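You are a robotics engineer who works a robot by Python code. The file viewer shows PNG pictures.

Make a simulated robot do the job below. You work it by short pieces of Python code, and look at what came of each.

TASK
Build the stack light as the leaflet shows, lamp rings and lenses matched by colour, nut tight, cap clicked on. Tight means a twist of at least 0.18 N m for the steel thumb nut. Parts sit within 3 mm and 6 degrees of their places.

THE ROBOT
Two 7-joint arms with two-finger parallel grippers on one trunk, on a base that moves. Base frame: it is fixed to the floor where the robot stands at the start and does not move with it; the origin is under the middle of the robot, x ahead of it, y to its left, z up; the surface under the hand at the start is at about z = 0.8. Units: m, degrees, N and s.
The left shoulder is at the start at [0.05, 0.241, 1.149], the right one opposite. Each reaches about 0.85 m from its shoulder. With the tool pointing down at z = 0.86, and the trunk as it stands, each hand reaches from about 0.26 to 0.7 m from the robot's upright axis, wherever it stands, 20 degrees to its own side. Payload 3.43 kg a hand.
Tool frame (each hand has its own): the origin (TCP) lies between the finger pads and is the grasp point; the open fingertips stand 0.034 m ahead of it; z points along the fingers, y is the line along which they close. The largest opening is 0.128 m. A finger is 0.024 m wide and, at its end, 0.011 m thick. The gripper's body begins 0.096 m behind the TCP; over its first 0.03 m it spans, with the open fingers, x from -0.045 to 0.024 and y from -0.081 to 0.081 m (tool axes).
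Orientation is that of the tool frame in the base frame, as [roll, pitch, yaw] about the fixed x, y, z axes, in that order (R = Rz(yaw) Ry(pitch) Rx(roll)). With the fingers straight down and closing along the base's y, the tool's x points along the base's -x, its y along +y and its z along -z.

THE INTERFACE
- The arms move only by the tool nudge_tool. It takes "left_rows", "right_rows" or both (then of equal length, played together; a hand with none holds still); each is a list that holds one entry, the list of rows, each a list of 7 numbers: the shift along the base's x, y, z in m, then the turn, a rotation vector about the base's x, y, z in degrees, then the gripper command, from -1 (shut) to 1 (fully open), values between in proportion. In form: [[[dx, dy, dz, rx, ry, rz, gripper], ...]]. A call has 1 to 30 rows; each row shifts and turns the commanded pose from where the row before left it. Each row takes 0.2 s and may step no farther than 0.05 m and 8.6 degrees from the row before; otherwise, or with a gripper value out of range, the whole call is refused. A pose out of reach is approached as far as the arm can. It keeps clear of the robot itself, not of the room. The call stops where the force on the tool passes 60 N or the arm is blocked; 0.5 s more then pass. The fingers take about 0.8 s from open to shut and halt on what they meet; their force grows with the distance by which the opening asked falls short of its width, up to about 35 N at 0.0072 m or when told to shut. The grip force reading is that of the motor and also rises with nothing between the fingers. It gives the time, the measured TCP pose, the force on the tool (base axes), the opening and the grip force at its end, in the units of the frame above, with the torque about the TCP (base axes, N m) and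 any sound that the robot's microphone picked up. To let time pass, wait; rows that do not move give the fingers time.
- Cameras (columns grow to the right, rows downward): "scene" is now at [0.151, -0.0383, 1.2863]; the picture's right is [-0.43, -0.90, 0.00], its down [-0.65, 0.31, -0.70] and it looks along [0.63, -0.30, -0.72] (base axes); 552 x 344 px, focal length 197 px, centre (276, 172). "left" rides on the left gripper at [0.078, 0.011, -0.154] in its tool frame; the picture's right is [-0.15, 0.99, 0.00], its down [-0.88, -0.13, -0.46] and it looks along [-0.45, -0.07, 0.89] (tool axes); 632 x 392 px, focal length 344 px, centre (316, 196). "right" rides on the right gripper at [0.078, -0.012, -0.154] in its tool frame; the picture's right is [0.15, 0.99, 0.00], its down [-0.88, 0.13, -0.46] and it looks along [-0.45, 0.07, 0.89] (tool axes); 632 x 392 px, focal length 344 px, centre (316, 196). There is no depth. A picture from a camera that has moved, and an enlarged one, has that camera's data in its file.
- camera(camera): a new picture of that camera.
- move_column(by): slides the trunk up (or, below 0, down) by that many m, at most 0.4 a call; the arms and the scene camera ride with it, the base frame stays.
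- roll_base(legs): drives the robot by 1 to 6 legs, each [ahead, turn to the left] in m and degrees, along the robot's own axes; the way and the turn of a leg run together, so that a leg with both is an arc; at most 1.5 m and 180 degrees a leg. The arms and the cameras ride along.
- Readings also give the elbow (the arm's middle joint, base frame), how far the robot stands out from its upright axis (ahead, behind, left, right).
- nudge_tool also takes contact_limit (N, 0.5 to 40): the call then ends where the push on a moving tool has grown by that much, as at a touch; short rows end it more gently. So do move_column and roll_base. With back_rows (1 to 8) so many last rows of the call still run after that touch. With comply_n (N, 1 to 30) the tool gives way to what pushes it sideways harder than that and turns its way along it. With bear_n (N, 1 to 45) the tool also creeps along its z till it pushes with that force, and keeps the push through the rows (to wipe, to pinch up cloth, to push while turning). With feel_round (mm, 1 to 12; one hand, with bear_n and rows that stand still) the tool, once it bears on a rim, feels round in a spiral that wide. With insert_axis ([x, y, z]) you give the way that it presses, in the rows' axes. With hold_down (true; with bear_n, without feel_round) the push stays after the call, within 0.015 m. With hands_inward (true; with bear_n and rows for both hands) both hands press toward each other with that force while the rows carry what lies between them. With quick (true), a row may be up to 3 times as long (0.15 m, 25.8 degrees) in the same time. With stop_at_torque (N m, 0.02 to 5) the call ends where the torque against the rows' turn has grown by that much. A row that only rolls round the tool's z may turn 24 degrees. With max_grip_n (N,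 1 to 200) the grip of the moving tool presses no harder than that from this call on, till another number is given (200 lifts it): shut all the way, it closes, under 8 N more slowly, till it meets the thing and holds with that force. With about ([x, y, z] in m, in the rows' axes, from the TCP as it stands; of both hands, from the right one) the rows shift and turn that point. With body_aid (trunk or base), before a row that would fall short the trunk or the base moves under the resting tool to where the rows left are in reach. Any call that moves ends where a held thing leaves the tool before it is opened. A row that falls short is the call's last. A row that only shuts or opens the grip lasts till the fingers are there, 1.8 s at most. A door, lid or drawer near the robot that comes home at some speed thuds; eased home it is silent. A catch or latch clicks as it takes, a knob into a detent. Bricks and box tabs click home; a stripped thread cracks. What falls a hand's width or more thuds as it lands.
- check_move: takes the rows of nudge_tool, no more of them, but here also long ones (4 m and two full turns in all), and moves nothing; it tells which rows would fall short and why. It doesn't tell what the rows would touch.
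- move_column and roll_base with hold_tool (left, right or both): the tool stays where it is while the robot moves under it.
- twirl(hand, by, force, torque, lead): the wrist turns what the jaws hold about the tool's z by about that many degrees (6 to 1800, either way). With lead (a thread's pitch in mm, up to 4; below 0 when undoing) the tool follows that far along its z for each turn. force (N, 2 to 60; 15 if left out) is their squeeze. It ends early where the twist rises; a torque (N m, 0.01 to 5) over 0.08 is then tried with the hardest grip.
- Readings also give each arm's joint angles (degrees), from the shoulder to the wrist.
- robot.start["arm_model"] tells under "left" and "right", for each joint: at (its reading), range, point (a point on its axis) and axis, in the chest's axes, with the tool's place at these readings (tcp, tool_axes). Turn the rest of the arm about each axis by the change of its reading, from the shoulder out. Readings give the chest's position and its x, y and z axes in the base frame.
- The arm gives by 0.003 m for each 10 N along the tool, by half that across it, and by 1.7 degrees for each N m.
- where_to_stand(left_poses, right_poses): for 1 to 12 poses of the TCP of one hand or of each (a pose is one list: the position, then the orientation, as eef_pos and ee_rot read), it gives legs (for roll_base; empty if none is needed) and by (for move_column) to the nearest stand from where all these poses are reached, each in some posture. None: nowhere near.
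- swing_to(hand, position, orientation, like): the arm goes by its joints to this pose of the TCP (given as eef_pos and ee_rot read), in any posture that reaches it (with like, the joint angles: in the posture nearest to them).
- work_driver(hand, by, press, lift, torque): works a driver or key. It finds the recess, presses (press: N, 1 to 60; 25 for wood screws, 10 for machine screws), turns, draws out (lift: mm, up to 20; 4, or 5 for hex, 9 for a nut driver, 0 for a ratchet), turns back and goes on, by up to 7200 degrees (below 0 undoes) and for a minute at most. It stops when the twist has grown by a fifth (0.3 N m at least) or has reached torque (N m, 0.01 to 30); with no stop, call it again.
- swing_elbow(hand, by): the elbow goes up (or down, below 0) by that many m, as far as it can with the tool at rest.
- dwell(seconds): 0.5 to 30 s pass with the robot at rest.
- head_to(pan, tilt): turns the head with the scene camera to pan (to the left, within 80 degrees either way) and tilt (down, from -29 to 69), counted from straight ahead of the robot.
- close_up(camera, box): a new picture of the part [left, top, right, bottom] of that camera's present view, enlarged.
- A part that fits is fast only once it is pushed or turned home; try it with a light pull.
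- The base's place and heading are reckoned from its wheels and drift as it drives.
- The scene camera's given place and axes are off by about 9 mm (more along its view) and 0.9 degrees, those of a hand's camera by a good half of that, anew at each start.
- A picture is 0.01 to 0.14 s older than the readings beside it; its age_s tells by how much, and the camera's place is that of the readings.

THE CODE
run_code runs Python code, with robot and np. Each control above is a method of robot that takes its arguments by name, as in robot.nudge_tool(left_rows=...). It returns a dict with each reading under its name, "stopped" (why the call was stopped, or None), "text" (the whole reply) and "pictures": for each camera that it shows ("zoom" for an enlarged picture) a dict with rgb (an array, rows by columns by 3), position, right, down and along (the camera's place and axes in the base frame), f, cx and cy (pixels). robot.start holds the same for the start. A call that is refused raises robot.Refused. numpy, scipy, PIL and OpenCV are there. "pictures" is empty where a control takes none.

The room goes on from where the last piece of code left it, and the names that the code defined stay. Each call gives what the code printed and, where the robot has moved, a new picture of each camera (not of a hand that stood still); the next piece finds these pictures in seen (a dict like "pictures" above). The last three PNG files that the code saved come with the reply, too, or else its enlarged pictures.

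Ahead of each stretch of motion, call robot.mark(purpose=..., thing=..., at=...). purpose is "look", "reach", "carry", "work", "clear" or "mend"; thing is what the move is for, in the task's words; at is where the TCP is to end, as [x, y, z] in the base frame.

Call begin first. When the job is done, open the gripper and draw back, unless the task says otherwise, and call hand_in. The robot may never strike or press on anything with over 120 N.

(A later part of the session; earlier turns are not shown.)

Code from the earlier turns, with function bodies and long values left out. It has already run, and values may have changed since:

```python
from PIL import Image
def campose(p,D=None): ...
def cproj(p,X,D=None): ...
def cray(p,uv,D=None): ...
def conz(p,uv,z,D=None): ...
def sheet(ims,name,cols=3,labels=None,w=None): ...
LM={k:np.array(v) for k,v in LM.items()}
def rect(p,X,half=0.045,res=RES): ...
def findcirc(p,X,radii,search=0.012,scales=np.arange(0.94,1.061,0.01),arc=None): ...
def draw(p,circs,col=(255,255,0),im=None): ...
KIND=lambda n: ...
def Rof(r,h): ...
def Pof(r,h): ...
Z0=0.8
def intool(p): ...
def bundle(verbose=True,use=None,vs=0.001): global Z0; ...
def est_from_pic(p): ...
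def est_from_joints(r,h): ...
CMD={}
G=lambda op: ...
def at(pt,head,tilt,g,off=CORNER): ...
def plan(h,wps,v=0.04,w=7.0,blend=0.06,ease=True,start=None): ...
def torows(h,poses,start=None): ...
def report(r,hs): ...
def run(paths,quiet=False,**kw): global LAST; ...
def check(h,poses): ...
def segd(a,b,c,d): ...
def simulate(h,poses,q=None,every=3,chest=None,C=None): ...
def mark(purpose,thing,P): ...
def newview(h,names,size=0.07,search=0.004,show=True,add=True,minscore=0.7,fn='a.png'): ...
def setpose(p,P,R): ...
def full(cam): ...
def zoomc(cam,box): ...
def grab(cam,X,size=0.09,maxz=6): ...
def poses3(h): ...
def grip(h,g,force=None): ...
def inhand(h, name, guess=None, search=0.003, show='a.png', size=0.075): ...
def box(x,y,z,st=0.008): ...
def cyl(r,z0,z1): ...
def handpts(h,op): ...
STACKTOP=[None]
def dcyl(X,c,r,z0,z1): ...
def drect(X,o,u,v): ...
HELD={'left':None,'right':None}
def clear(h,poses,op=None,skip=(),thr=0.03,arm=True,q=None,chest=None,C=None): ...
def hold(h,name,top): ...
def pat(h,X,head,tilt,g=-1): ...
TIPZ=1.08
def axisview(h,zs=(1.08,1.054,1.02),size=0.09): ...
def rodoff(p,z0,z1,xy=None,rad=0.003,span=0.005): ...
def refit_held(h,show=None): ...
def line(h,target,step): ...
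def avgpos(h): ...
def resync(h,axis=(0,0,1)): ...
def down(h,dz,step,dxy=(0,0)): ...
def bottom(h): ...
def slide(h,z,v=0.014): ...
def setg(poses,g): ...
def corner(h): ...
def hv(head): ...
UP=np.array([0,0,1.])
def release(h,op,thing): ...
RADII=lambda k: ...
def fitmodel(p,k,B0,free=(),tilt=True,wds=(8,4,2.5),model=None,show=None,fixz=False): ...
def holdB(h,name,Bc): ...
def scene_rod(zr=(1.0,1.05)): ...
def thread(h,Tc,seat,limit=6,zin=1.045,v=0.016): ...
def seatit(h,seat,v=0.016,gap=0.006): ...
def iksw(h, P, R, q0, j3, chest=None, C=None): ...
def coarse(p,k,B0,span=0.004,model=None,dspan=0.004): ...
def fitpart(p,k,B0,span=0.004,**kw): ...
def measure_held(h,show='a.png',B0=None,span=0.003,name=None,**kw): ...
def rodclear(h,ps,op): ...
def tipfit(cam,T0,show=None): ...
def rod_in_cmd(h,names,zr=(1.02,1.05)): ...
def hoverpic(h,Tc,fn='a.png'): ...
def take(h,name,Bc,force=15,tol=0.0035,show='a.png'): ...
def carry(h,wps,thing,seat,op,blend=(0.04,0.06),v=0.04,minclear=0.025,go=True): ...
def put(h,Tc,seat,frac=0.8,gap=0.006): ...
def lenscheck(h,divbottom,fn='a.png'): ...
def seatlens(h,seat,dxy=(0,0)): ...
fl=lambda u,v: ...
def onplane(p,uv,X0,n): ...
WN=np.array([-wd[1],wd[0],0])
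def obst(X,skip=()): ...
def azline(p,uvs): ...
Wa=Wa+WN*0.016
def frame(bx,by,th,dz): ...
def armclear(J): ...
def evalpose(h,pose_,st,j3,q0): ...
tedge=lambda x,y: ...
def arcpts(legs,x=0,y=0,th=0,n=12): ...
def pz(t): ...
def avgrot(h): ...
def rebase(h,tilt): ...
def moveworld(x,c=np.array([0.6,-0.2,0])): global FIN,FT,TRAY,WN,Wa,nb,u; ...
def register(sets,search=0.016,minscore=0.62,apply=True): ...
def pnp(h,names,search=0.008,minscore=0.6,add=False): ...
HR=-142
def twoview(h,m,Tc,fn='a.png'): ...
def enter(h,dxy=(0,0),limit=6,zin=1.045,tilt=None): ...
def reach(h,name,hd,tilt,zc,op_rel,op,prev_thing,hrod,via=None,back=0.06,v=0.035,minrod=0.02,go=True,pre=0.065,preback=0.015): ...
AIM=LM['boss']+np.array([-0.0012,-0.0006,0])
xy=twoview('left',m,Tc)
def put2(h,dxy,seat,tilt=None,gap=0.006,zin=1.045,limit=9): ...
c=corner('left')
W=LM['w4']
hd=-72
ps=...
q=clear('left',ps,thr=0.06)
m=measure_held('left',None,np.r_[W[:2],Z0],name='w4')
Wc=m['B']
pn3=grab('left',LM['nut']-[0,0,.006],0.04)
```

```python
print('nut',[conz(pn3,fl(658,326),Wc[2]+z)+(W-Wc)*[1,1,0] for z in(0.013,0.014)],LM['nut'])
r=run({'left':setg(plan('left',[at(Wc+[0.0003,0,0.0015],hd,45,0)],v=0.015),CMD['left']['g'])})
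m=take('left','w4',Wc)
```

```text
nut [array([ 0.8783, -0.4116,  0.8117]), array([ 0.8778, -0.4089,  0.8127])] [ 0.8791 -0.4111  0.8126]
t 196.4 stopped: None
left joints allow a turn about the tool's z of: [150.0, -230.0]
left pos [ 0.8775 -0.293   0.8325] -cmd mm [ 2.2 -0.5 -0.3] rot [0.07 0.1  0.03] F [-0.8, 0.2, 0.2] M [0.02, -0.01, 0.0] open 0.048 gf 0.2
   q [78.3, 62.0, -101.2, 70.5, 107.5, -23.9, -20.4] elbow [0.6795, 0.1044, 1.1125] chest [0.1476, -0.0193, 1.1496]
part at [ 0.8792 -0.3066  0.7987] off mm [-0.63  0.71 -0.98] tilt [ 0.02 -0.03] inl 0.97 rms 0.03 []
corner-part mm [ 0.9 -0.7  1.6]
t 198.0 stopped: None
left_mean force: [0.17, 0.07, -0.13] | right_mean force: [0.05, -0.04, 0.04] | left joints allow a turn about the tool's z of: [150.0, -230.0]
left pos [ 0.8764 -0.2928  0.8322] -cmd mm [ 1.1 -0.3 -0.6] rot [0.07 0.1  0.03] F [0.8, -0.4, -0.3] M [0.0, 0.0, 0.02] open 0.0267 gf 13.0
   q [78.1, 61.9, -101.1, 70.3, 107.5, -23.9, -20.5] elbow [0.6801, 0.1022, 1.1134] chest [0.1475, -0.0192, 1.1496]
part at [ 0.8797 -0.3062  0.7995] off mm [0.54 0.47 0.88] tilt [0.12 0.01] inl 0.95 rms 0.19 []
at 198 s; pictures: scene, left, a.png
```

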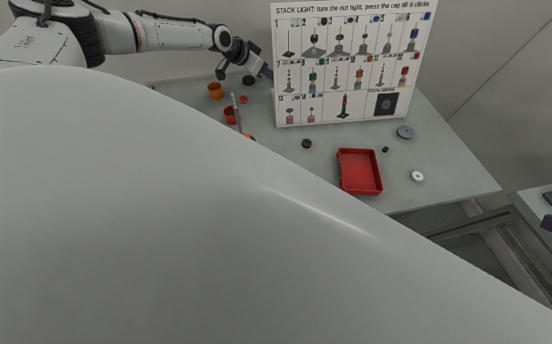

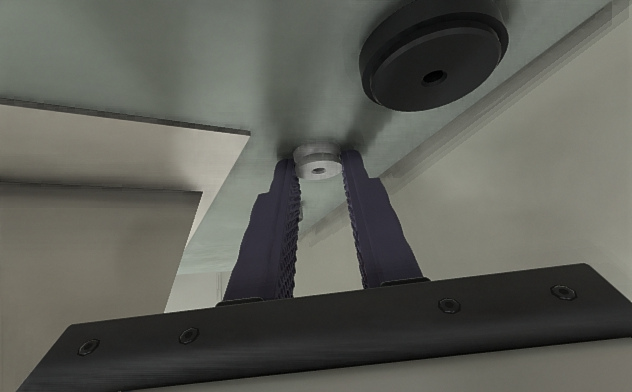

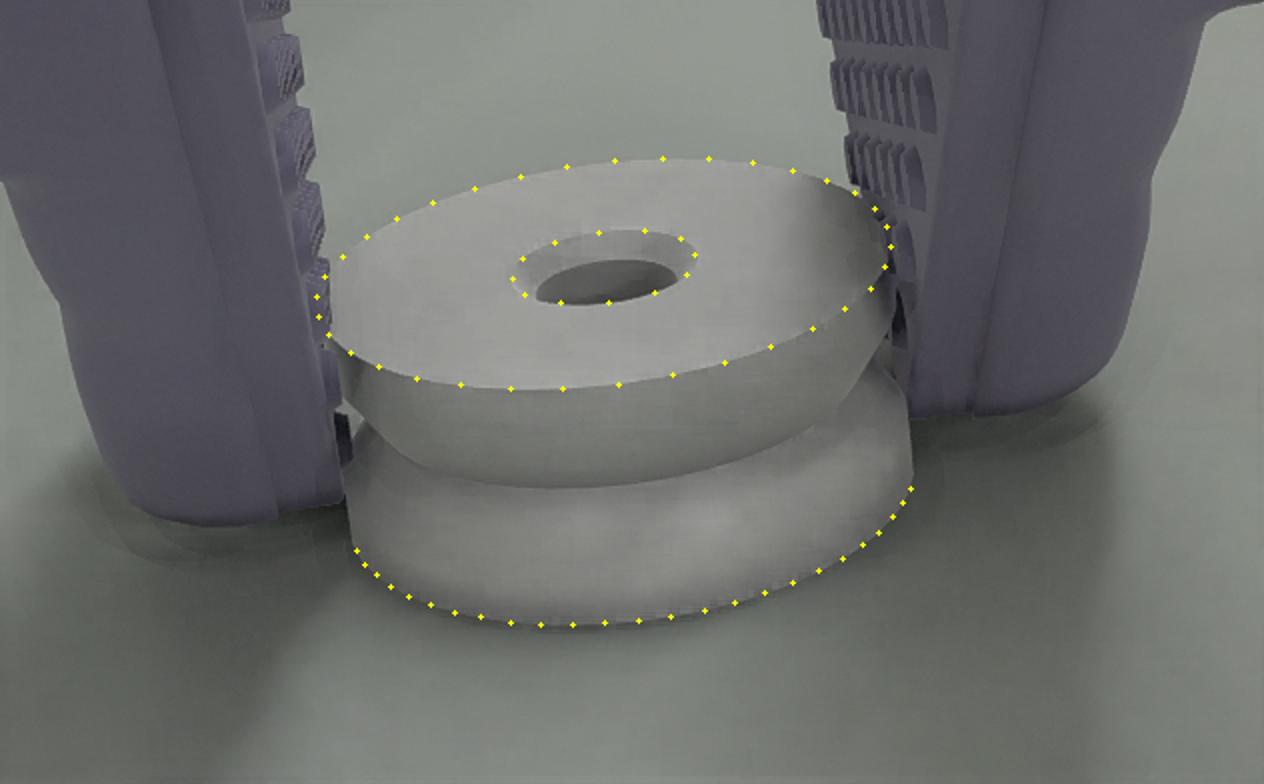

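```python
b=bottom('left')
wps=[pat('left',b+UP*0.045-hv(hd)*0.015,hd,45),pat('left',b+UP*0.10-hv(hd)*0.13,hd-5,45),pat('left',[0.60,-0.07,1.13],HR+8,45),pat('left',[AIM[0],AIM[1],TIPZ+0.015],HR,45)]
ps=plan('left',wps,blend=[0.025,0.05,0.05]); clear('left',ps,op=0.027,thr=0.05); print(rodclear('left',ps,0.027))
```

```text
18 rows; near: {'table': (0.015, 0), 'rod': (0.019, 17), 'leaflet': (0.03, 1), 'wall': (0.044, 0), 'foot': (0.03, 0), 'div4': (0.034, 0), 'olens': (0.039, 0), 'part-rod': (0.018, 17), 'part-foot': (0.036, 0), 'part-div4': (0.046, 1)}
   ik err 0.0 q end [109.  94. -76. 125. 143. -86. -45.] min [  80.   64. -102.   73.  103.  -98.  -50.] max [110. 100. -75. 125. 143. -25. -16.] elbow [0.624 0.263 1.154]
[0.249, 0.246, 0.245, 0.243, 0.236, 0.228, 0.211, 0.195, 0.184, 0.175, 0.148, 0.122, 0.105, 0.089, 0.063, 0.036, 0.022, 0.019]
at 198 s; pictures: none, as the robot has not moved
```

```python
mark('carry','white spacer onto the rod',pat('left',[AIM[0],AIM[1],0.9785],HR,45)[0])
r=run({'left':ps})
m=measure_held('left',None); holdB('left','w4',m['B'])
Tc=rod_in_cmd('left',['wR']); xy=twoview('left',m,Tc)
```

```text
t 202.1 stopped: None
left joints allow a turn about the tool's z of: [120.0, -210.0]
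left pos [ 0.5128 -0.1047  1.1277] -cmd mm [ 0.2  0.3 -0.5] rot [ 0.18 -0.11  0.13] F [0.2, -0.3, -0.5] M [0.0, 0.0, 0.02] open 0.0266 gf 13.5
   q [104.3, 93.2, -71.2, 124.0, 143.3, -86.6, -44.4] elbow [0.6248, 0.2626, 1.1499] chest [0.1487, -0.0206, 1.145]
part at [ 0.5013 -0.1138  1.095 ] off mm [ 0.02 -0.01 -0.02] tilt [ 0.   -0.09] inl 0.9 rms 0.25 []
used ['wR'] readings [ 0.17 -0.05  0.1 ] [ 1.5 -0.8 -0.3] true-cmd: rot [ 0.11 -0.05  0.12] mm [ 1.51 -0.95 -0.16]
rod side offset -0.25 score 0.88 tip-nominal mm [-1.71  1.08  0.18] PART-TIP mm [ 0.53 -1.69 14.8 ]
scene fit: part-tip [ 1.27 -1.02 13.96] tilt [-0.13 -0.25] inl 0.69 rod 0.2 0.85 => PART-TIP two views [ 1.2  -1.22]
at 202 s; pictures: scene, left, a.png
```

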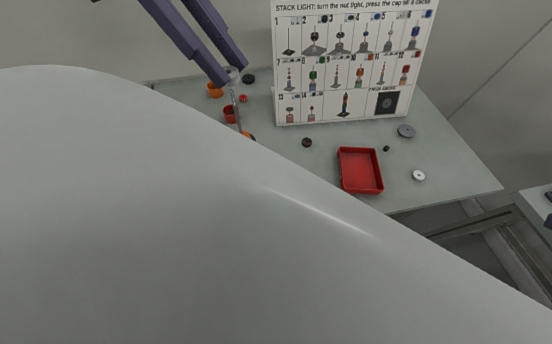

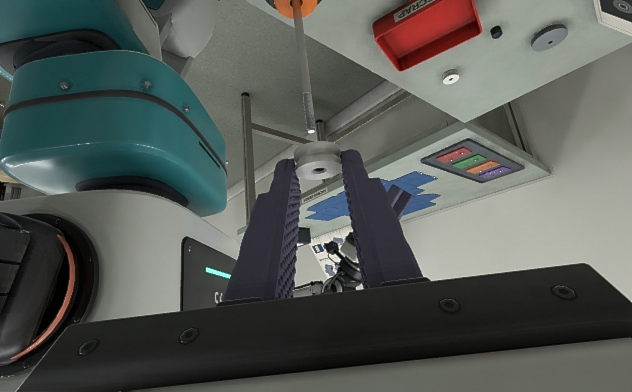

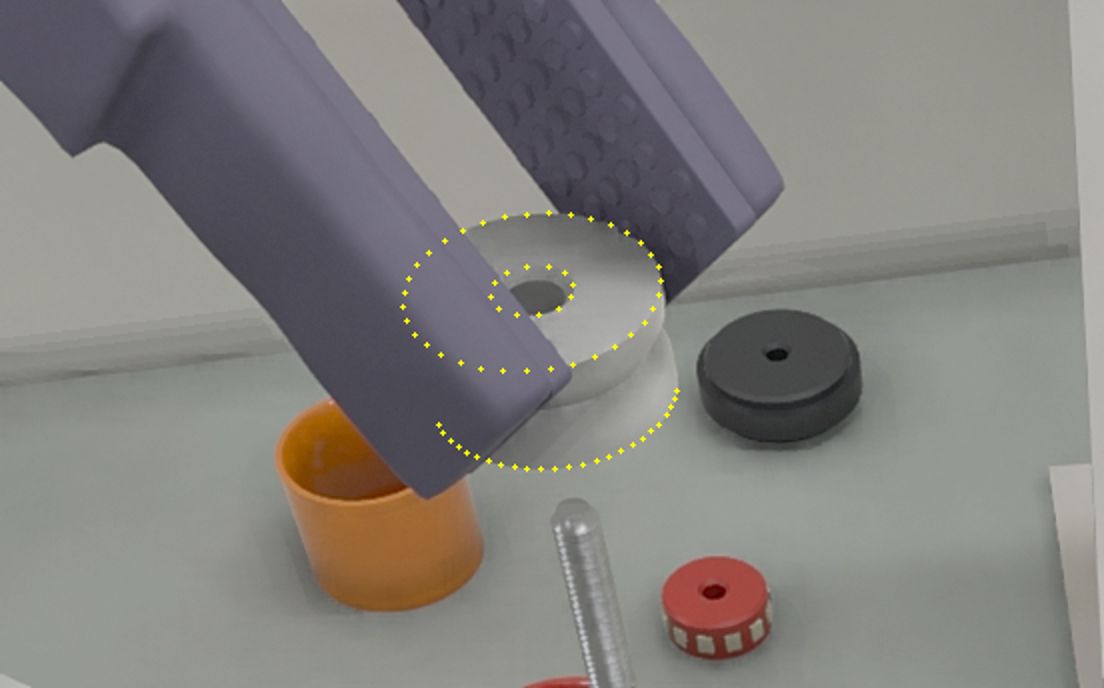

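```python
r=put2('left',-xy*0.9,0.9785)
print(r if not isinstance(r,dict) else {k:r[k] for k in r if k in('stopped',)})
print(bottom('left'))
```

```text
in: F [0.4, 1.1, 0.2] pos-cmd [-0.7 -0.   0.1]
part at [ 0.5003 -0.1126  1.0476] off mm [0.14 0.12 0.08] tilt [ 0.06 -0.14] inl 0.88 rms 0.22 []
slid: [0.0, -0.8, 0.5]
t 208.1 stopped: stopped in row 5 (left hand): the force on the tool changed by as much as was asked; the commanded pose now lies on the row's line, as far along as the tool got
left joints allow a turn about the tool's z of: [110.0, -240.0] | stopped in row 5 (left hand): the force on the tool changed by as much as was asked; the commanded pose now lies on the row's line, as far along as the tool got
left pos [ 0.5116 -0.1038  1.01  ] -cmd mm [0.1 0.1 2.3] rot [ 0.06 -0.08  0.2 ] F [0.7, -0.8, -0.1] M [-0.01, 0.0, 0.0] open 0.0266 gf 13.3
   q [91.4, 101.7, -83.6, 132.1, 133.4, -71.8, -61.1] elbow [0.5977, 0.2944, 1.1467] chest [0.1486, -0.0205, 1.1449]
resync by [ 1.1 -0.9  3.3]
bottom [ 0.5003 -0.1126  0.9778] seat expected 0.9785
part at [ 0.5005 -0.1124  0.9779] off mm [0.14 0.16 0.13] tilt [ 0.34 -0.09] inl 0.87 rms 0.04 []
seat error mm -0.59
True
[ 0.5003 -0.1126  0.9778]
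at 208 s; pictures: scene, left, a.png
```

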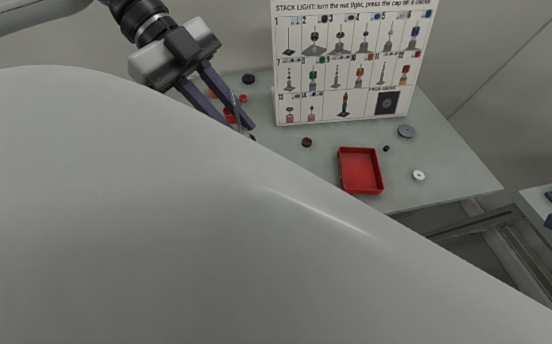

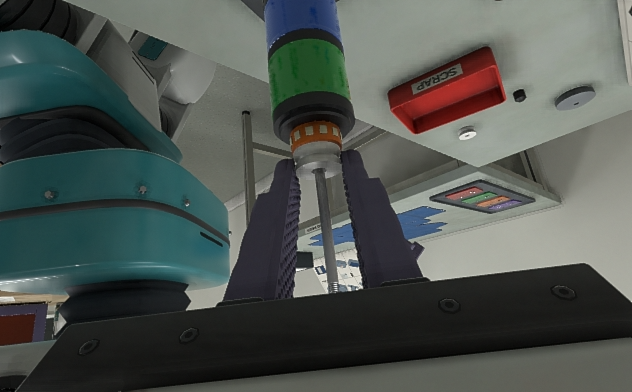

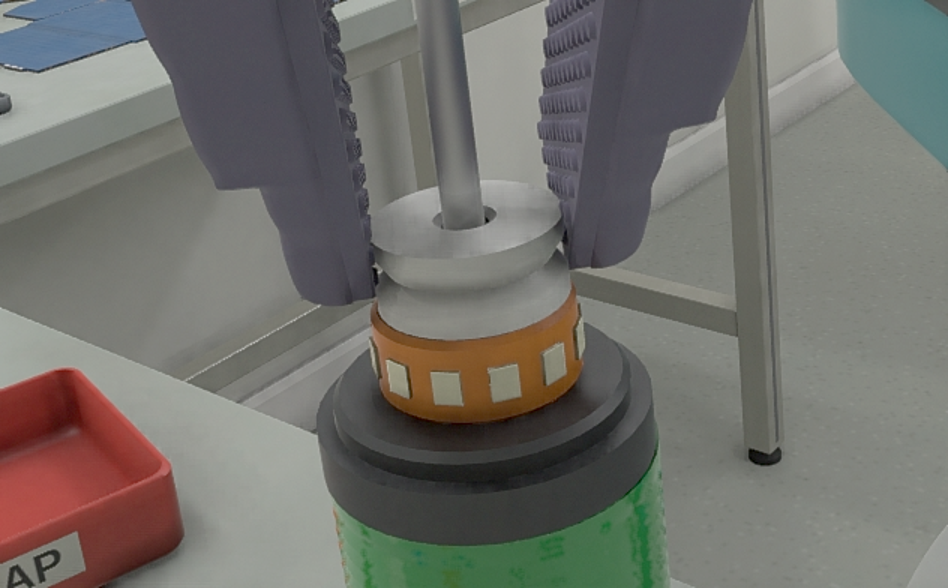

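```python
import inspect
STACKTOP[0]=0.9905
sv=HELD['left']; HELD['left']=None
for hd in (-55,-65,-75,-85):
    print(hd); ps=reach('left','olens',hd,45,0.010,0.045,0.075,'white spacer',HR,go=False)
HELD['left']=sv
```

```text
-55
18 rows; near: {'table': (0.01, 17), 'rod': (0.018, 0), 'stack': (-0.003, 0), 'olens': (0.012, 17)}
   ik err 0.0002 q end [ 68.  97. -96. 101.  77. -17.  13.] min [ 68.  97. -96. 101.  77. -79. -70.] max [ 92. 114. -84. 131. 136. -17.  13.] elbow [0.615 0.275 1.15 ]
rod 0.018
-65
16 rows; near: {'table': (0.01, 15), 'rod': (0.018, 0), 'stack': (-0.003, 0), 'olens': (0.013, 15)}
   ik err 0.0 q end [  76.   97. -103.   95.  115.  -21.  -33.] min [  76.   97. -103.   95.  111.  -79.  -70.] max [ 92. 112. -84. 131. 136. -21. -29.] elbow [0.616 0.274 1.144]
rod 0.018
-75
15 rows; near: {'table': (0.01, 14), 'rod': (0.018, 0), 'stack': (-0.003, 0), 'olens': (0.012, 14)}
   ik err 0.0 q end [  82.   94. -108.   87.  136.  -30.  -61.] min [  82.   94. -108.   87.  127.  -80.  -71.] max [ 92. 110. -84. 131. 136. -30. -53.] elbow [0.623 0.265 1.14 ]
rod 0.018
-85
15 rows; near: {'table': (0.01, 14), 'rod': (0.018, 0), 'stack': (-0.003, 0), 'olens': (0.012, 14)}
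   ik err 0.0 q end [  82.   91. -108.   77.  146.  -41.  -77.] min [  82.   91. -108.   77.  132.  -80.  -77.] max [ 92. 108. -84. 131. 146. -41. -64.] elbow [0.634 0.248 1.137]
rod 0.018
at 208 s; pictures: none, as the robot has not moved
```

```python
HELD['left']=None
ps=reach('left','olens',-75,45,0.010,0.052,0.075,'white spacer',HR,minrod=0.018)
m=measure_held('left','a.png',np.r_[LM['olens'][:2],Z0],name='olens'); print('corner-part',((corner('left')-m['B'])*1000).round(1))
```

```text
15 rows; near: {'table': (0.01, 14), 'rod': (0.021, 0), 'stack': (-0.001, 0), 'olens': (0.012, 14)}
   ik err 0.0 q end [  82.   94. -108.   87.  136.  -30.  -61.] min [  82.   94. -108.   87.  127.  -80.  -71.] max [ 92. 110. -84. 131. 136. -30. -53.] elbow [0.623 0.265 1.14 ]
rod 0.021
t 208.9 stopped: None
left_mean force: [-0.07, -0.14, 0.26] | right_mean force: [0.15, 0.12, -0.02] | left joints allow a turn about the tool's z of: [110.0, -240.0]
left pos [ 0.5116 -0.1038  1.01  ] -cmd mm [ 0.1  0.1 -0.9] rot [ 0.06 -0.08  0.2 ] F [0.2, 0.1, -0.4] M [0.01, 0.01, -0.02] open 0.0512 gf 0.0
   q [91.4, 101.7, -83.6, 132.1, 133.4, -71.8, -61.1] elbow [0.5977, 0.2944, 1.1467] chest [0.1487, -0.0205, 1.145]
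t 212.3 stopped: None
left joints allow a turn about the tool's z of: [110.0, -230.0]
left pos [ 0.868  -0.0758  0.8423] -cmd mm [-0.1  0.8  0.1] rot [0.06 0.16 0.16] F [-0.1, 0.4, 0.4] M [-0.03, -0.01, 0.03] open 0.0747 gf 0.1
   q [78.4, 94.1, -104.5, 86.1, 136.1, -30.2, -60.6] elbow [0.6257, 0.2647, 1.1405] chest [0.1488, -0.0206, 1.1446]
part at [ 0.8695 -0.0911  0.7992] off mm [-2.64  0.52 -0.48] tilt [ 0.02 -0.13] inl 0.98 rms 0.24 []
corner-part [ 2.6 -0.5 10.5]
at 212 s; pictures: scene, left, a.png
```

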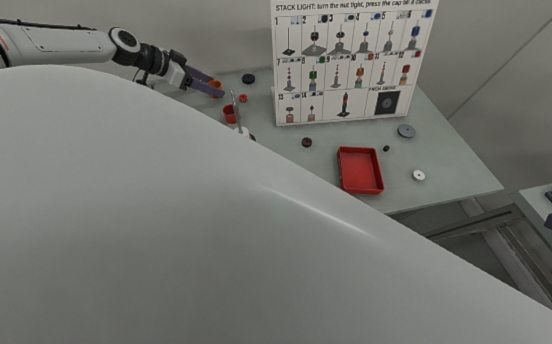

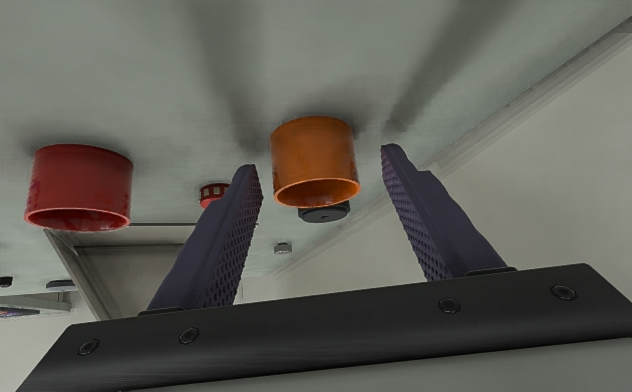

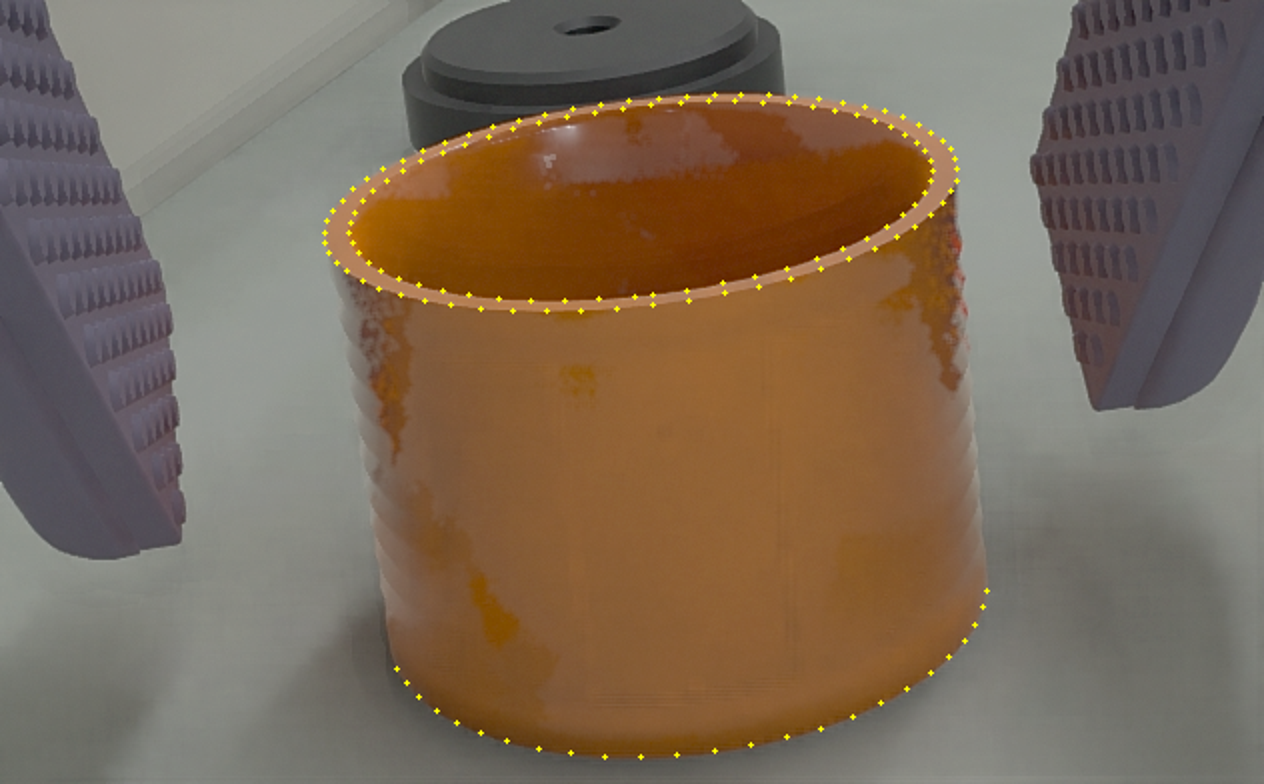

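```python
for n in ('rlens',):
    mm=measure_held('left',None,np.r_[LM[n][:2],Z0],name=n)
m=take('left','olens',m['B'],12)
b=bottom('left')
ps=carry('left',[pat('left',b+UP*0.09,-80,45),pat('left',[0.60,-0.06,1.15],HR+10,45),pat('left',[AIM[0],AIM[1],1.14],HR,45),pat('left',[AIM[0],AIM[1],0.974],HR,45)],'orange lens',0.9615,0.05,blend=(0.04,0.06,0.035),v=0.03,go=False)
for P,R,g in ps: print((P+R@HELD['left']['off']).round(4))
```

```text
part at [ 0.7364 -0.1165  0.7989] off mm [-2.36  1.03 -0.71] tilt [ 0.13 -0.13] inl 0.92 rms 0.24 []
part at [ 0.8695 -0.0911  0.7992] off mm [-0.01  0.01 -0.49] tilt [ 0.03 -0.12] inl 0.99 rms 0.24 []
corner-part mm [ 2.7 -0.5 10.5]
t 214.7 stopped: None
left_mean force: [0.02, -0.1, 0.1] | right_mean force: [0.07, -0.2, 0.05] | left joints allow a turn about the tool's z of: [110.0, -230.0]
left pos [ 0.8679 -0.0757  0.8423] -cmd mm [-0.2  0.9  0.1] rot [0.08 0.09 0.23] F [0.3, 0.6, 0.0] M [0.01, 0.0, 0.0] open 0.0484 gf 9.2
   q [78.4, 94.1, -104.5, 86.2, 136.0, -30.2, -60.5] elbow [0.6257, 0.2647, 1.1405] chest [0.1487, -0.0205, 1.1446]
part at [ 0.8719 -0.0905  0.7993] off mm [2.36 0.62 0.13] tilt [-0.05 -0.06] inl 0.95 rms 0.25 []
26 rows; near: {'table': (0.022, 0), 'rod': (0.022, 25), 'stack': (-0.0, 25), 'part-rod': (0.021, 25), 'part-stack': (-0.001, 25)}
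   ik err 0.0002 q end [ 86. 102. -78. 132. 135. -72. -61.] min [  79.   89. -103.   87.  125. -102.  -61.] max [102. 105. -58. 132. 146. -32. -38.] elbow [0.599 0.293 1.152]
rod [0.287, 0.289, 0.29, 0.285, 0.273, 0.259, 0.245, 0.232, 0.212, 0.19, 0.169, 0.149, 0.134, 0.124, 0.119, 0.114, 0.101, 0.085, 0.072, 0.05, 0.026, 0.022, 0.022, 0.022, 0.022, 0.022]
not run
[ 0.8719 -0.0905  0.8112]
[ 0.8719 -0.0905  0.835 ]
[ 0.8707 -0.0904  0.8647]
[ 0.8613 -0.0895  0.8929]
[ 0.843  -0.0878  0.9169]
[ 0.821  -0.0857  0.9379]
[ 0.799  -0.0835  0.9589]
[ 0.777  -0.0812  0.9799]
[ 0.7551 -0.0788  1.0009]
[ 0.7331 -0.0764  1.022 ]
[ 0.7112 -0.0739  1.043 ]
[ 0.6893 -0.0713  1.064 ]
[ 0.6674 -0.0686  1.085 ]
[ 0.6456 -0.0659  1.106 ]
[ 0.6222 -0.0649  1.1254]
[ 0.5957 -0.0689  1.1392]
[ 0.5679 -0.0784  1.1453]
[ 0.5413 -0.092   1.1441]
[ 0.5158 -0.1059  1.138 ]
[ 0.5019 -0.1134  1.1142]
[ 0.5013 -0.1138  1.0845]
[ 0.5013 -0.1138  1.0547]
[ 0.5013 -0.1138  1.025 ]
[ 0.5013 -0.1138  0.9995]
[ 0.5013 -0.1138  0.9825]
[ 0.5013 -0.1138  0.974 ]
at 215 s; pictures: scene, left, a.png
```

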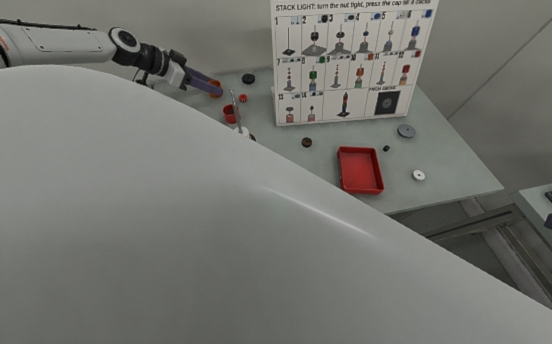

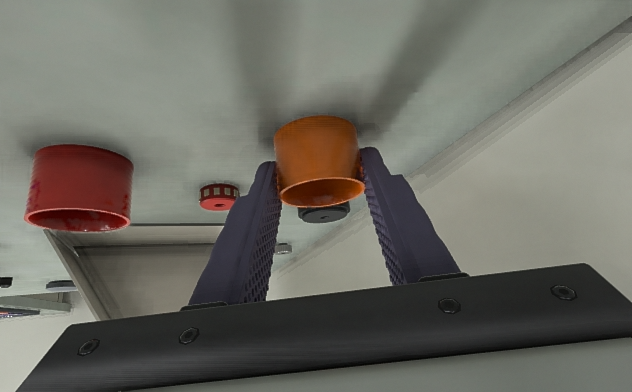

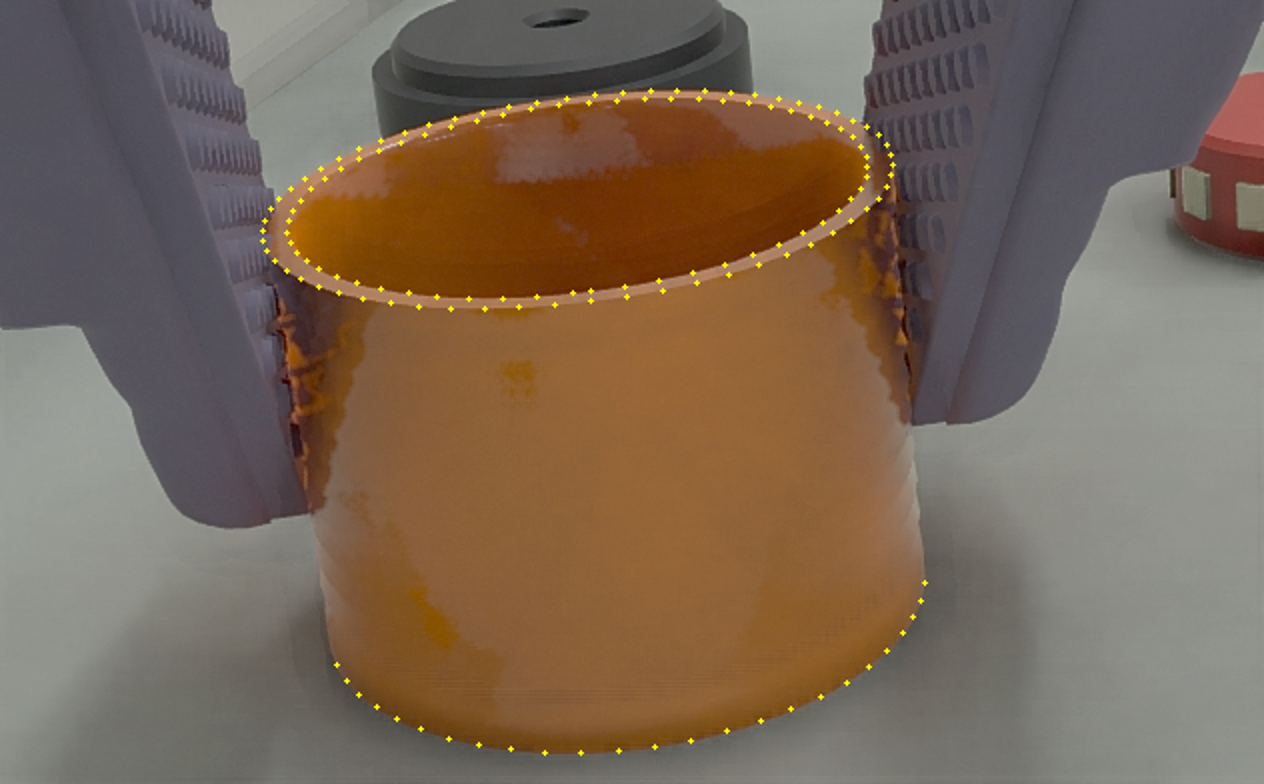

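```python
print([j['range'] for j in robot.start['arm_model']['left']['joints']] if 'joints' in robot.start['arm_model']['left'] else robot.start['arm_model']['left'].keys())
mr=measure_held('left','b.png',np.r_[LM['rring'][:2],Z0],name='rring')
wps=[pat('left',b+UP*0.09,-80,45),pat('left',[0.60,-0.065,1.125],HR+10,45),pat('left',[AIM[0],AIM[1],1.128],HR,45),pat('left',[AIM[0],AIM[1],0.974],HR,45)]
ps=carry('left',wps,'orange lens',0.9615,0.05,blend=(0.04,0.06,0.025),v=0.03,go=False)
for P,R,g in ps[-11:]: print((P+R@HELD['left']['off']).round(4))
check('left',ps)
```

```text
dict_keys(['at', 'range', 'point', 'axis', 'slides', 'tcp', 'tool_axes'])
part at [ 0.8081 -0.1724  0.799 ] off mm [-2.7   0.17 -0.6 ] tilt [-0.   -0.17] inl 0.86 rms 0.22 []
25 rows; near: {'table': (0.022, 0), 'rod': (0.022, 24), 'stack': (-0.0, 24), 'part-rod': (0.021, 24), 'part-stack': (-0.001, 24)}
   ik err 0.0002 q end [ 87. 102. -79. 132. 135. -72. -61.] min [  79.   90. -103.   87.  126.  -98.  -61.] max [101. 105. -60. 132. 145. -32. -40.] elbow [0.599 0.293 1.151]
rod [0.287, 0.289, 0.29, 0.284, 0.271, 0.256, 0.242, 0.227, 0.205, 0.182, 0.16, 0.139, 0.121, 0.109, 0.099, 0.09, 0.075, 0.064, 0.05, 0.027, 0.022, 0.022, 0.022, 0.022, 0.022]
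not run
[ 0.6068 -0.0711  1.1117]
[ 0.5793 -0.0777  1.1223]
[ 0.5517 -0.0889  1.1264]
[ 0.5248 -0.1021  1.1273]
[ 0.5029 -0.113   1.1144]
[ 0.5013 -0.1138  1.0848]
[ 0.5013 -0.1138  1.055 ]
[ 0.5013 -0.1138  1.0251]
[ 0.5013 -0.1138  0.9996]
[ 0.5013 -0.1138  0.9825]
[ 0.5013 -0.1138  0.974 ]
25 rows: every row is in reach
at 215 s; pictures: scene, b.png
```

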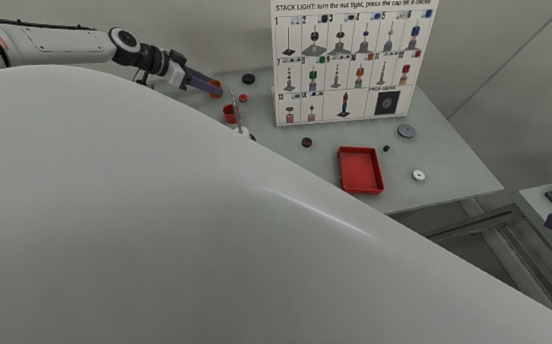

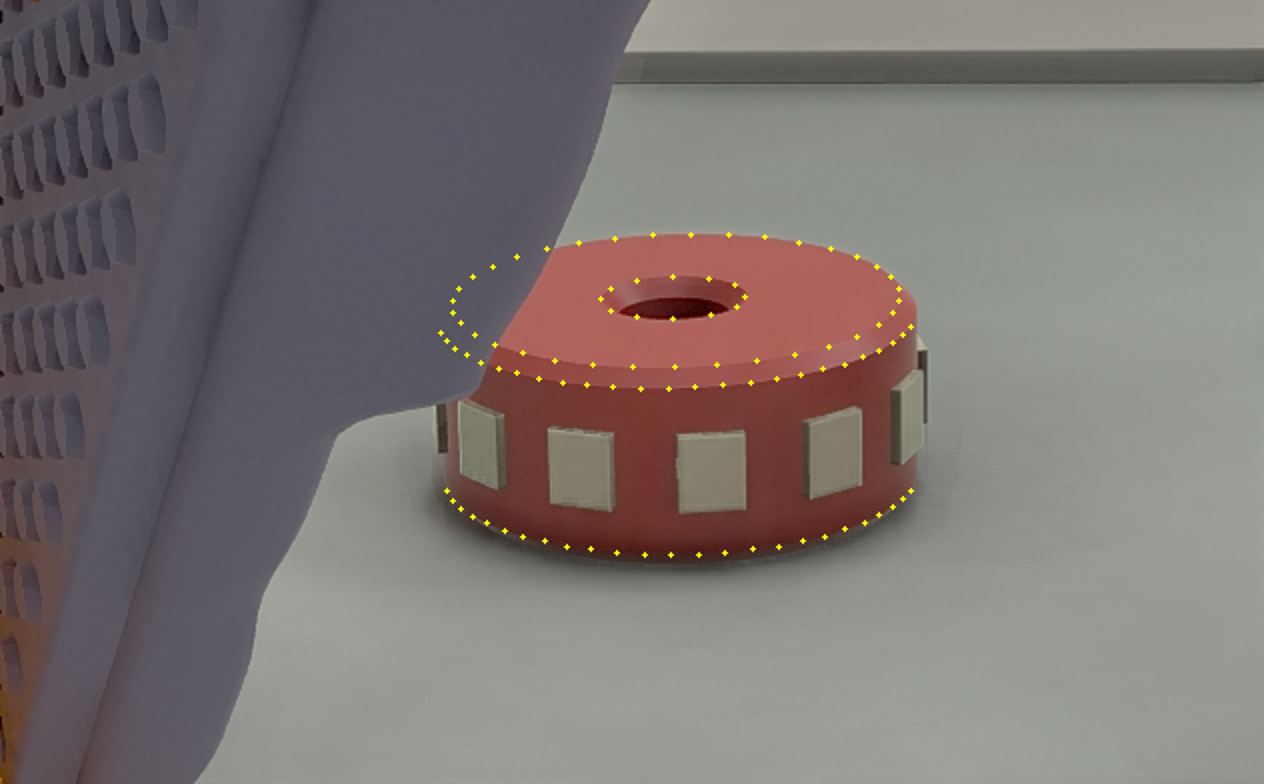

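```python
LM['rring'][:2]=mr['B'][:2]; RLENS_CMD=mm['B'].copy()
ps=carry('left',wps,'orange lens',0.9615,0.05,blend=(0.04,0.06,0.025),v=0.03,minclear=0.02)
m,md=lenscheck('left',0.9495); print('div-lens mm',((md['B']-m['B'])*1000).round(2))
```

```text
25 rows; near: {'table': (0.022, 0), 'rod': (0.022, 24), 'stack': (-0.0, 24), 'part-rod': (0.021, 24), 'part-stack': (-0.001, 24)}
   ik err 0.0002 q end [ 87. 102. -79. 132. 135. -72. -61.] min [  79.   90. -103.   87.  126.  -98.  -61.] max [101. 105. -60. 132. 145. -32. -40.] elbow [0.599 0.293 1.151]
rod [0.287, 0.289, 0.29, 0.284, 0.271, 0.256, 0.242, 0.227, 0.205, 0.182, 0.16, 0.139, 0.121, 0.109, 0.099, 0.09, 0.075, 0.064, 0.05, 0.027, 0.022, 0.022, 0.022, 0.022, 0.022]
t 220.1 stopped: None
left joints allow a turn about the tool's z of: [110.0, -240.0]
left pos [ 0.5131 -0.1048  1.018 ] -cmd mm [0.5 0.1 1.1] rot [-0.17 -0.01  0.24] F [0.4, 0.0, -0.3] M [0.0, 0.01, -0.03] open 0.0483 gf 10.5
   q [87.0, 101.8, -78.3, 131.7, 134.9, -72.0, -61.3] elbow [0.5955, 0.2952, 1.1505] chest [0.1473, -0.0194, 1.143]
part at [ 0.5017 -0.1135  0.9742] off mm [0.41 0.27 0.19] tilt [-0.03 -0.06] inl 0.92 rms 0.25 []
divider seen at [ 0.5014 -0.1129  0.9504] off nominal [-1.08  0.29  0.87] inl 0.87
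rod side -0.85 [ 0.5804 -0.8143  0.    ] 0.98
readings [0.7 0.5 0.2] lens-nominal axis [-0.79 -0.33 24.69]
div-lens mm [ -0.29   0.62 -23.83]
at 220 s; pictures: scene, left, a.png
```

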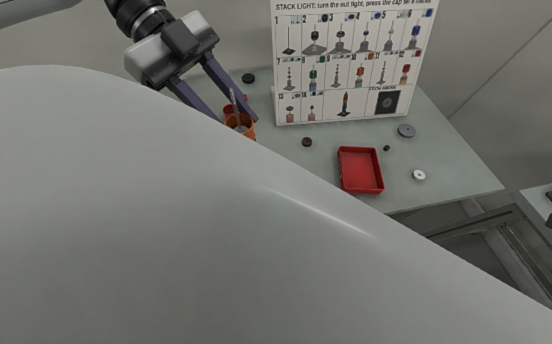

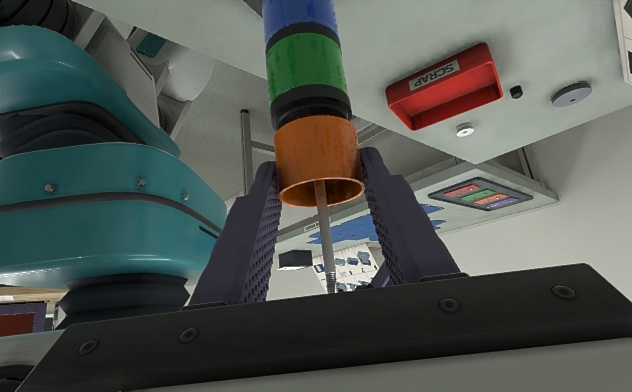

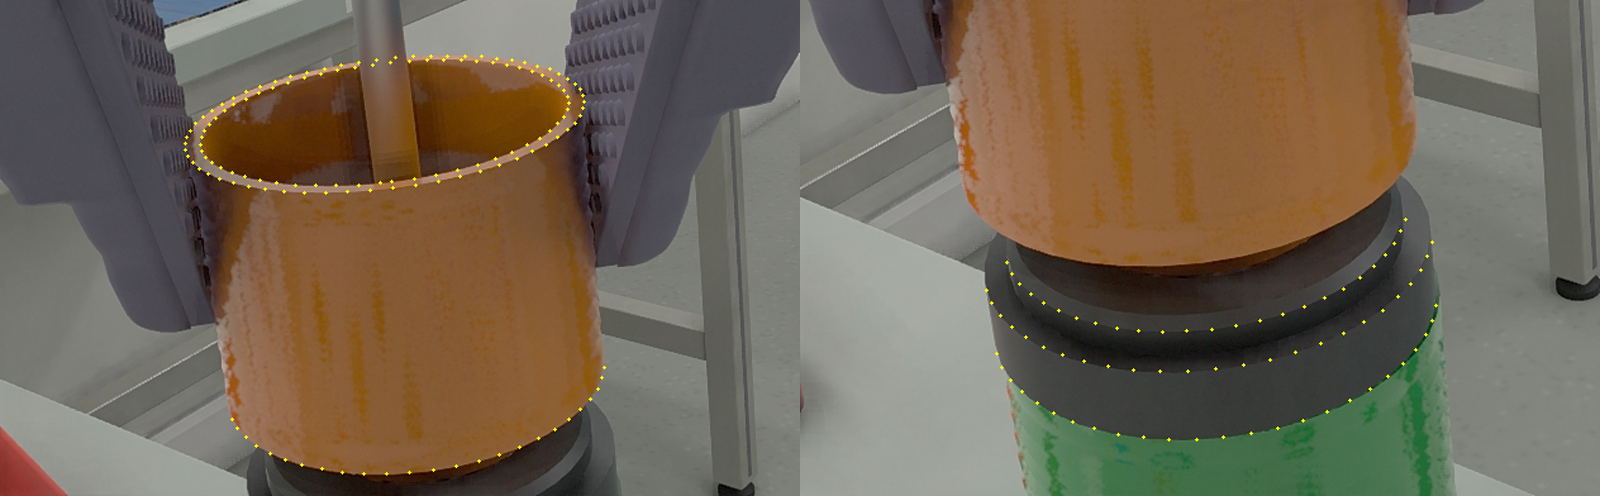

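```python
seatlens('left',0.9615,dxy=(md['B']-m['B'])[:2]*0.7)
```

```text
t 222.1 stopped: stopped in row 6 (left hand): the force on the tool changed by as much as was asked; the commanded pose now lies on the row's line, as far along as the tool got
left joints allow a turn about the tool's z of: [110.0, -240.0] | stopped in row 6 (left hand): the force on the tool changed by as much as was asked; the commanded pose now lies on the row's line, as far along as the tool got
left pos [ 0.5132 -0.1032  1.0025] -cmd mm [0.8 1.3 0.6] rot [-0.06 -0.04  0.37] F [0.2, -0.2, 1.0] M [0.01, 0.02, 0.0] open 0.0483 gf 10.1
   q [85.6, 102.1, -79.8, 132.1, 133.7, -70.2, -62.9] elbow [0.5943, 0.2954, 1.1518] chest [0.1473, -0.0194, 1.1429]
resync by [0.7 0.1 1.9]
part at [ 0.5015 -0.113   0.9611] off mm [-0.02  0.03  0.01] tilt [ 0.09 -0.11] inl 0.91 rms 0.23 []
seat error mm -0.41
scene rod offset mm 0.12 0.98
at 222 s; pictures: scene, left, a.png
```

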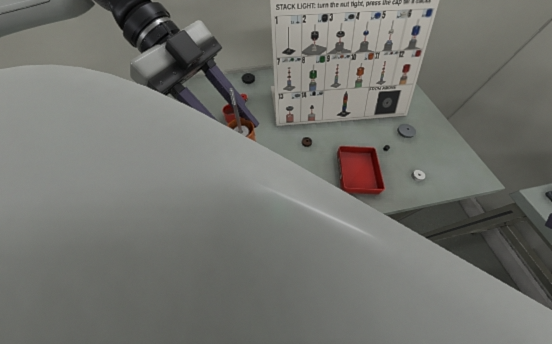

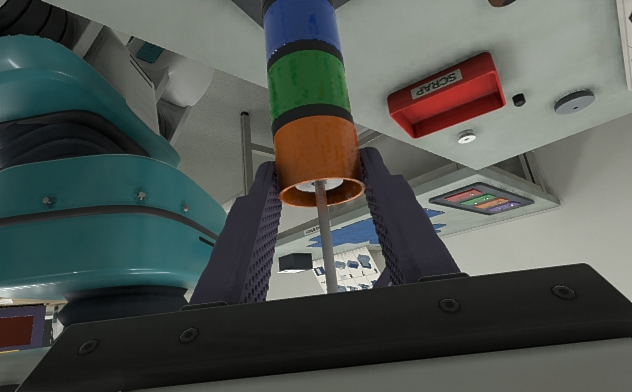

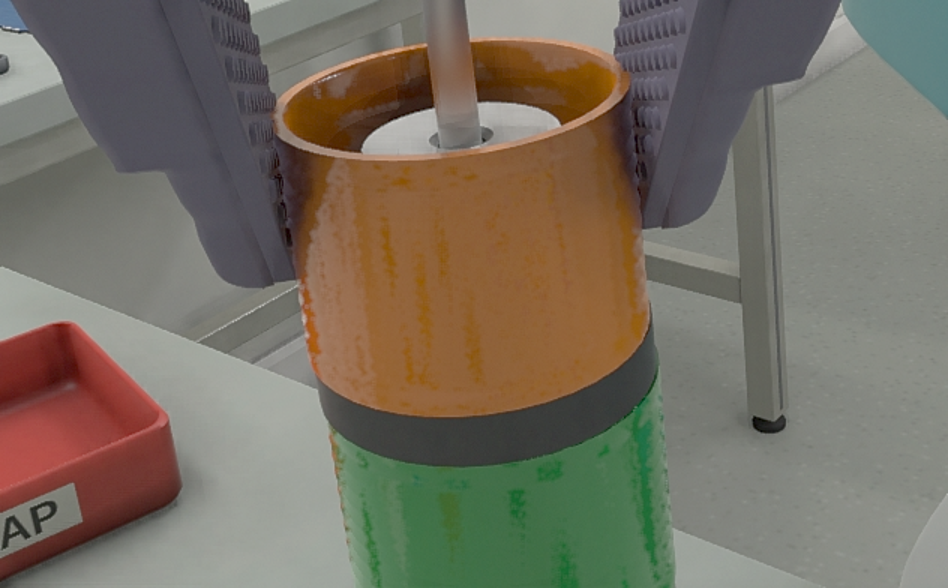

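```python
STACKTOP[0]=0.9975
sv=HELD['left']; HELD['left']=None
for hd in (-45,-50,-55,-60,-65,-70):
    print(hd); ps=reach('left','div4',hd,45,0.005,0.068,0.068,'orange lens',HR,go=False)
HELD['left']=sv
print(Wa,WN)
```

```text
-45
19 rows; near: {'table': (0.005, 18), 'rod': (0.03, 0), 'wall': (0.029, 18), 'stack': (0.008, 0), 'div4': (0.009, 18), 'rlens': (0.03, 18)}
   ik err 0.0001 q end [ 67.  74. -86.  91.  49. -34.  49.] min [ 67.  74. -86.  91.  49. -76. -71.] max [ 86. 107. -80. 130. 136. -34.  49.] elbow [0.666 0.174 1.103]
rod 0.03
-50
19 rows; near: {'table': (0.005, 18), 'rod': (0.03, 0), 'wall': (0.027, 18), 'stack': (0.008, 0), 'div4': (0.009, 18)}
   ik err 0.0002 q end [ 68.  75. -88.  89.  57. -30.  38.] min [ 68.  75. -88.  89.  57. -77. -71.] max [ 86. 107. -80. 130. 136. -30.  38.] elbow [0.665 0.178 1.106]
rod 0.03
-55
18 rows; near: {'table': (0.005, 17), 'rod': (0.03, 0), 'wall': (0.025, 17), 'stack': (0.008, 0), 'div4': (0.009, 17)}
   ik err 0.0002 q end [ 69.  76. -90.  87.  69. -26.  23.] min [ 69.  76. -90.  87.  69. -77. -71.] max [ 86. 107. -80. 130. 136. -26.  23.] elbow [0.665 0.18  1.109]
rod 0.03
-60
17 rows; near: {'table': (0.005, 16), 'rod': (0.03, 0), 'wall': (0.023, 16), 'stack': (0.008, 0), 'div4': (0.009, 16)}
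   ik err 0.0002 q end [ 70.  76. -91.  84.  83. -24.   6.] min [ 70.  76. -91.  84.  83. -77. -72.] max [ 86. 107. -80. 130. 136. -24.   6.] elbow [0.665 0.181 1.111]
rod 0.03
-65
17 rows; near: {'table': (0.005, 16), 'rod': (0.03, 0), 'wall': (0.022, 16), 'stack': (0.008, 0), 'div4': (0.009, 15)}
   ik err 0.0002 q end [ 71.  76. -92.  80.  98. -25. -13.] min [ 71.  76. -92.  80.  96. -77. -72.] max [ 86. 106. -80. 130. 136. -25. -11.] elbow [0.665 0.179 1.111]
rod 0.03
-70
16 rows; near: {'table': (0.005, 15), 'rod': (0.03, 0), 'wall': (0.022, 15), 'stack': (0.008, 0), 'div4': (0.009, 15)}
   ik err 0.0 q end [ 71.  75. -92.  76. 112. -27. -30.] min [ 71.  75. -92.  76. 108. -77. -72.] max [ 86. 106. -80. 130. 136. -27. -26.] elbow [0.666 0.175 1.11 ]
rod 0.03
[1.0207 0.1094 0.7996] [ 0.9895 -0.1443  0.    ]
at 222 s; pictures: none, as the robot has not moved
```

```python
HELD['left']=None
LM['div4'][:2]=[0.9015,-0.2168]
ps=reach('left','div4',-58,45,0.005,0.068,0.068,'orange lens',HR)
m=measure_held('left','a.png',np.r_[LM['div4'][:2],Z0],name='div4'); print('corner-part',((corner('left')-m['B'])*1000).round(1))
```

```text
18 rows; near: {'table': (0.005, 17), 'rod': (0.03, 0), 'wall': (0.026, 17), 'stack': (0.008, 0), 'div4': (0.009, 17)}
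   ik err 0.0001 q end [ 70.  76. -90.  85.  76. -25.  14.] min [ 70.  76. -90.  85.  76. -77. -72.] max [ 86. 107. -80. 130. 136. -25.  14.] elbow [0.664 0.182 1.11 ]
rod 0.03
t 223.3 stopped: None
left_mean force: [0.05, -0.18, 0.08] | right_mean force: [-0.04, 0.09, -0.2] | left joints allow a turn about the tool's z of: [110.0, -240.0]
left pos [ 0.5132 -0.1032  1.0025] -cmd mm [ 0.8  1.3 -1.3] rot [-0.06 -0.04  0.37] F [0.8, -0.4, 0.3] M [-0.02, 0.01, -0.02] open 0.0682 gf 0.0
   q [85.6, 102.1, -79.8, 132.1, 133.7, -70.2, -62.9] elbow [0.5943, 0.2954, 1.1518] chest [0.1473, -0.0194, 1.1429]
t 227.3 stopped: None
left joints allow a turn about the tool's z of: [190.0, -160.0]
left pos [ 0.8959 -0.205   0.8376] -cmd mm [ 2.6 -1.4  0.4] rot [ 0.08  0.05 -0.2 ] F [0.0, 1.3, -0.1] M [0.03, 0.01, -0.03] open 0.0682 gf 0.1
   q [69.2, 75.9, -89.8, 84.4, 78.1, -25.1, 11.7] elbow [0.6674, 0.1808, 1.1076] chest [0.1474, -0.0194, 1.143]
part at [ 0.8991 -0.2158  0.7998] off mm [-2.37  1.02  0.2 ] tilt [ 0.12 -0.05] inl 0.96 rms 0.23 []
corner-part [ 2.4 -1.   4.8]
at 227 s; pictures: scene, left, a.png
```

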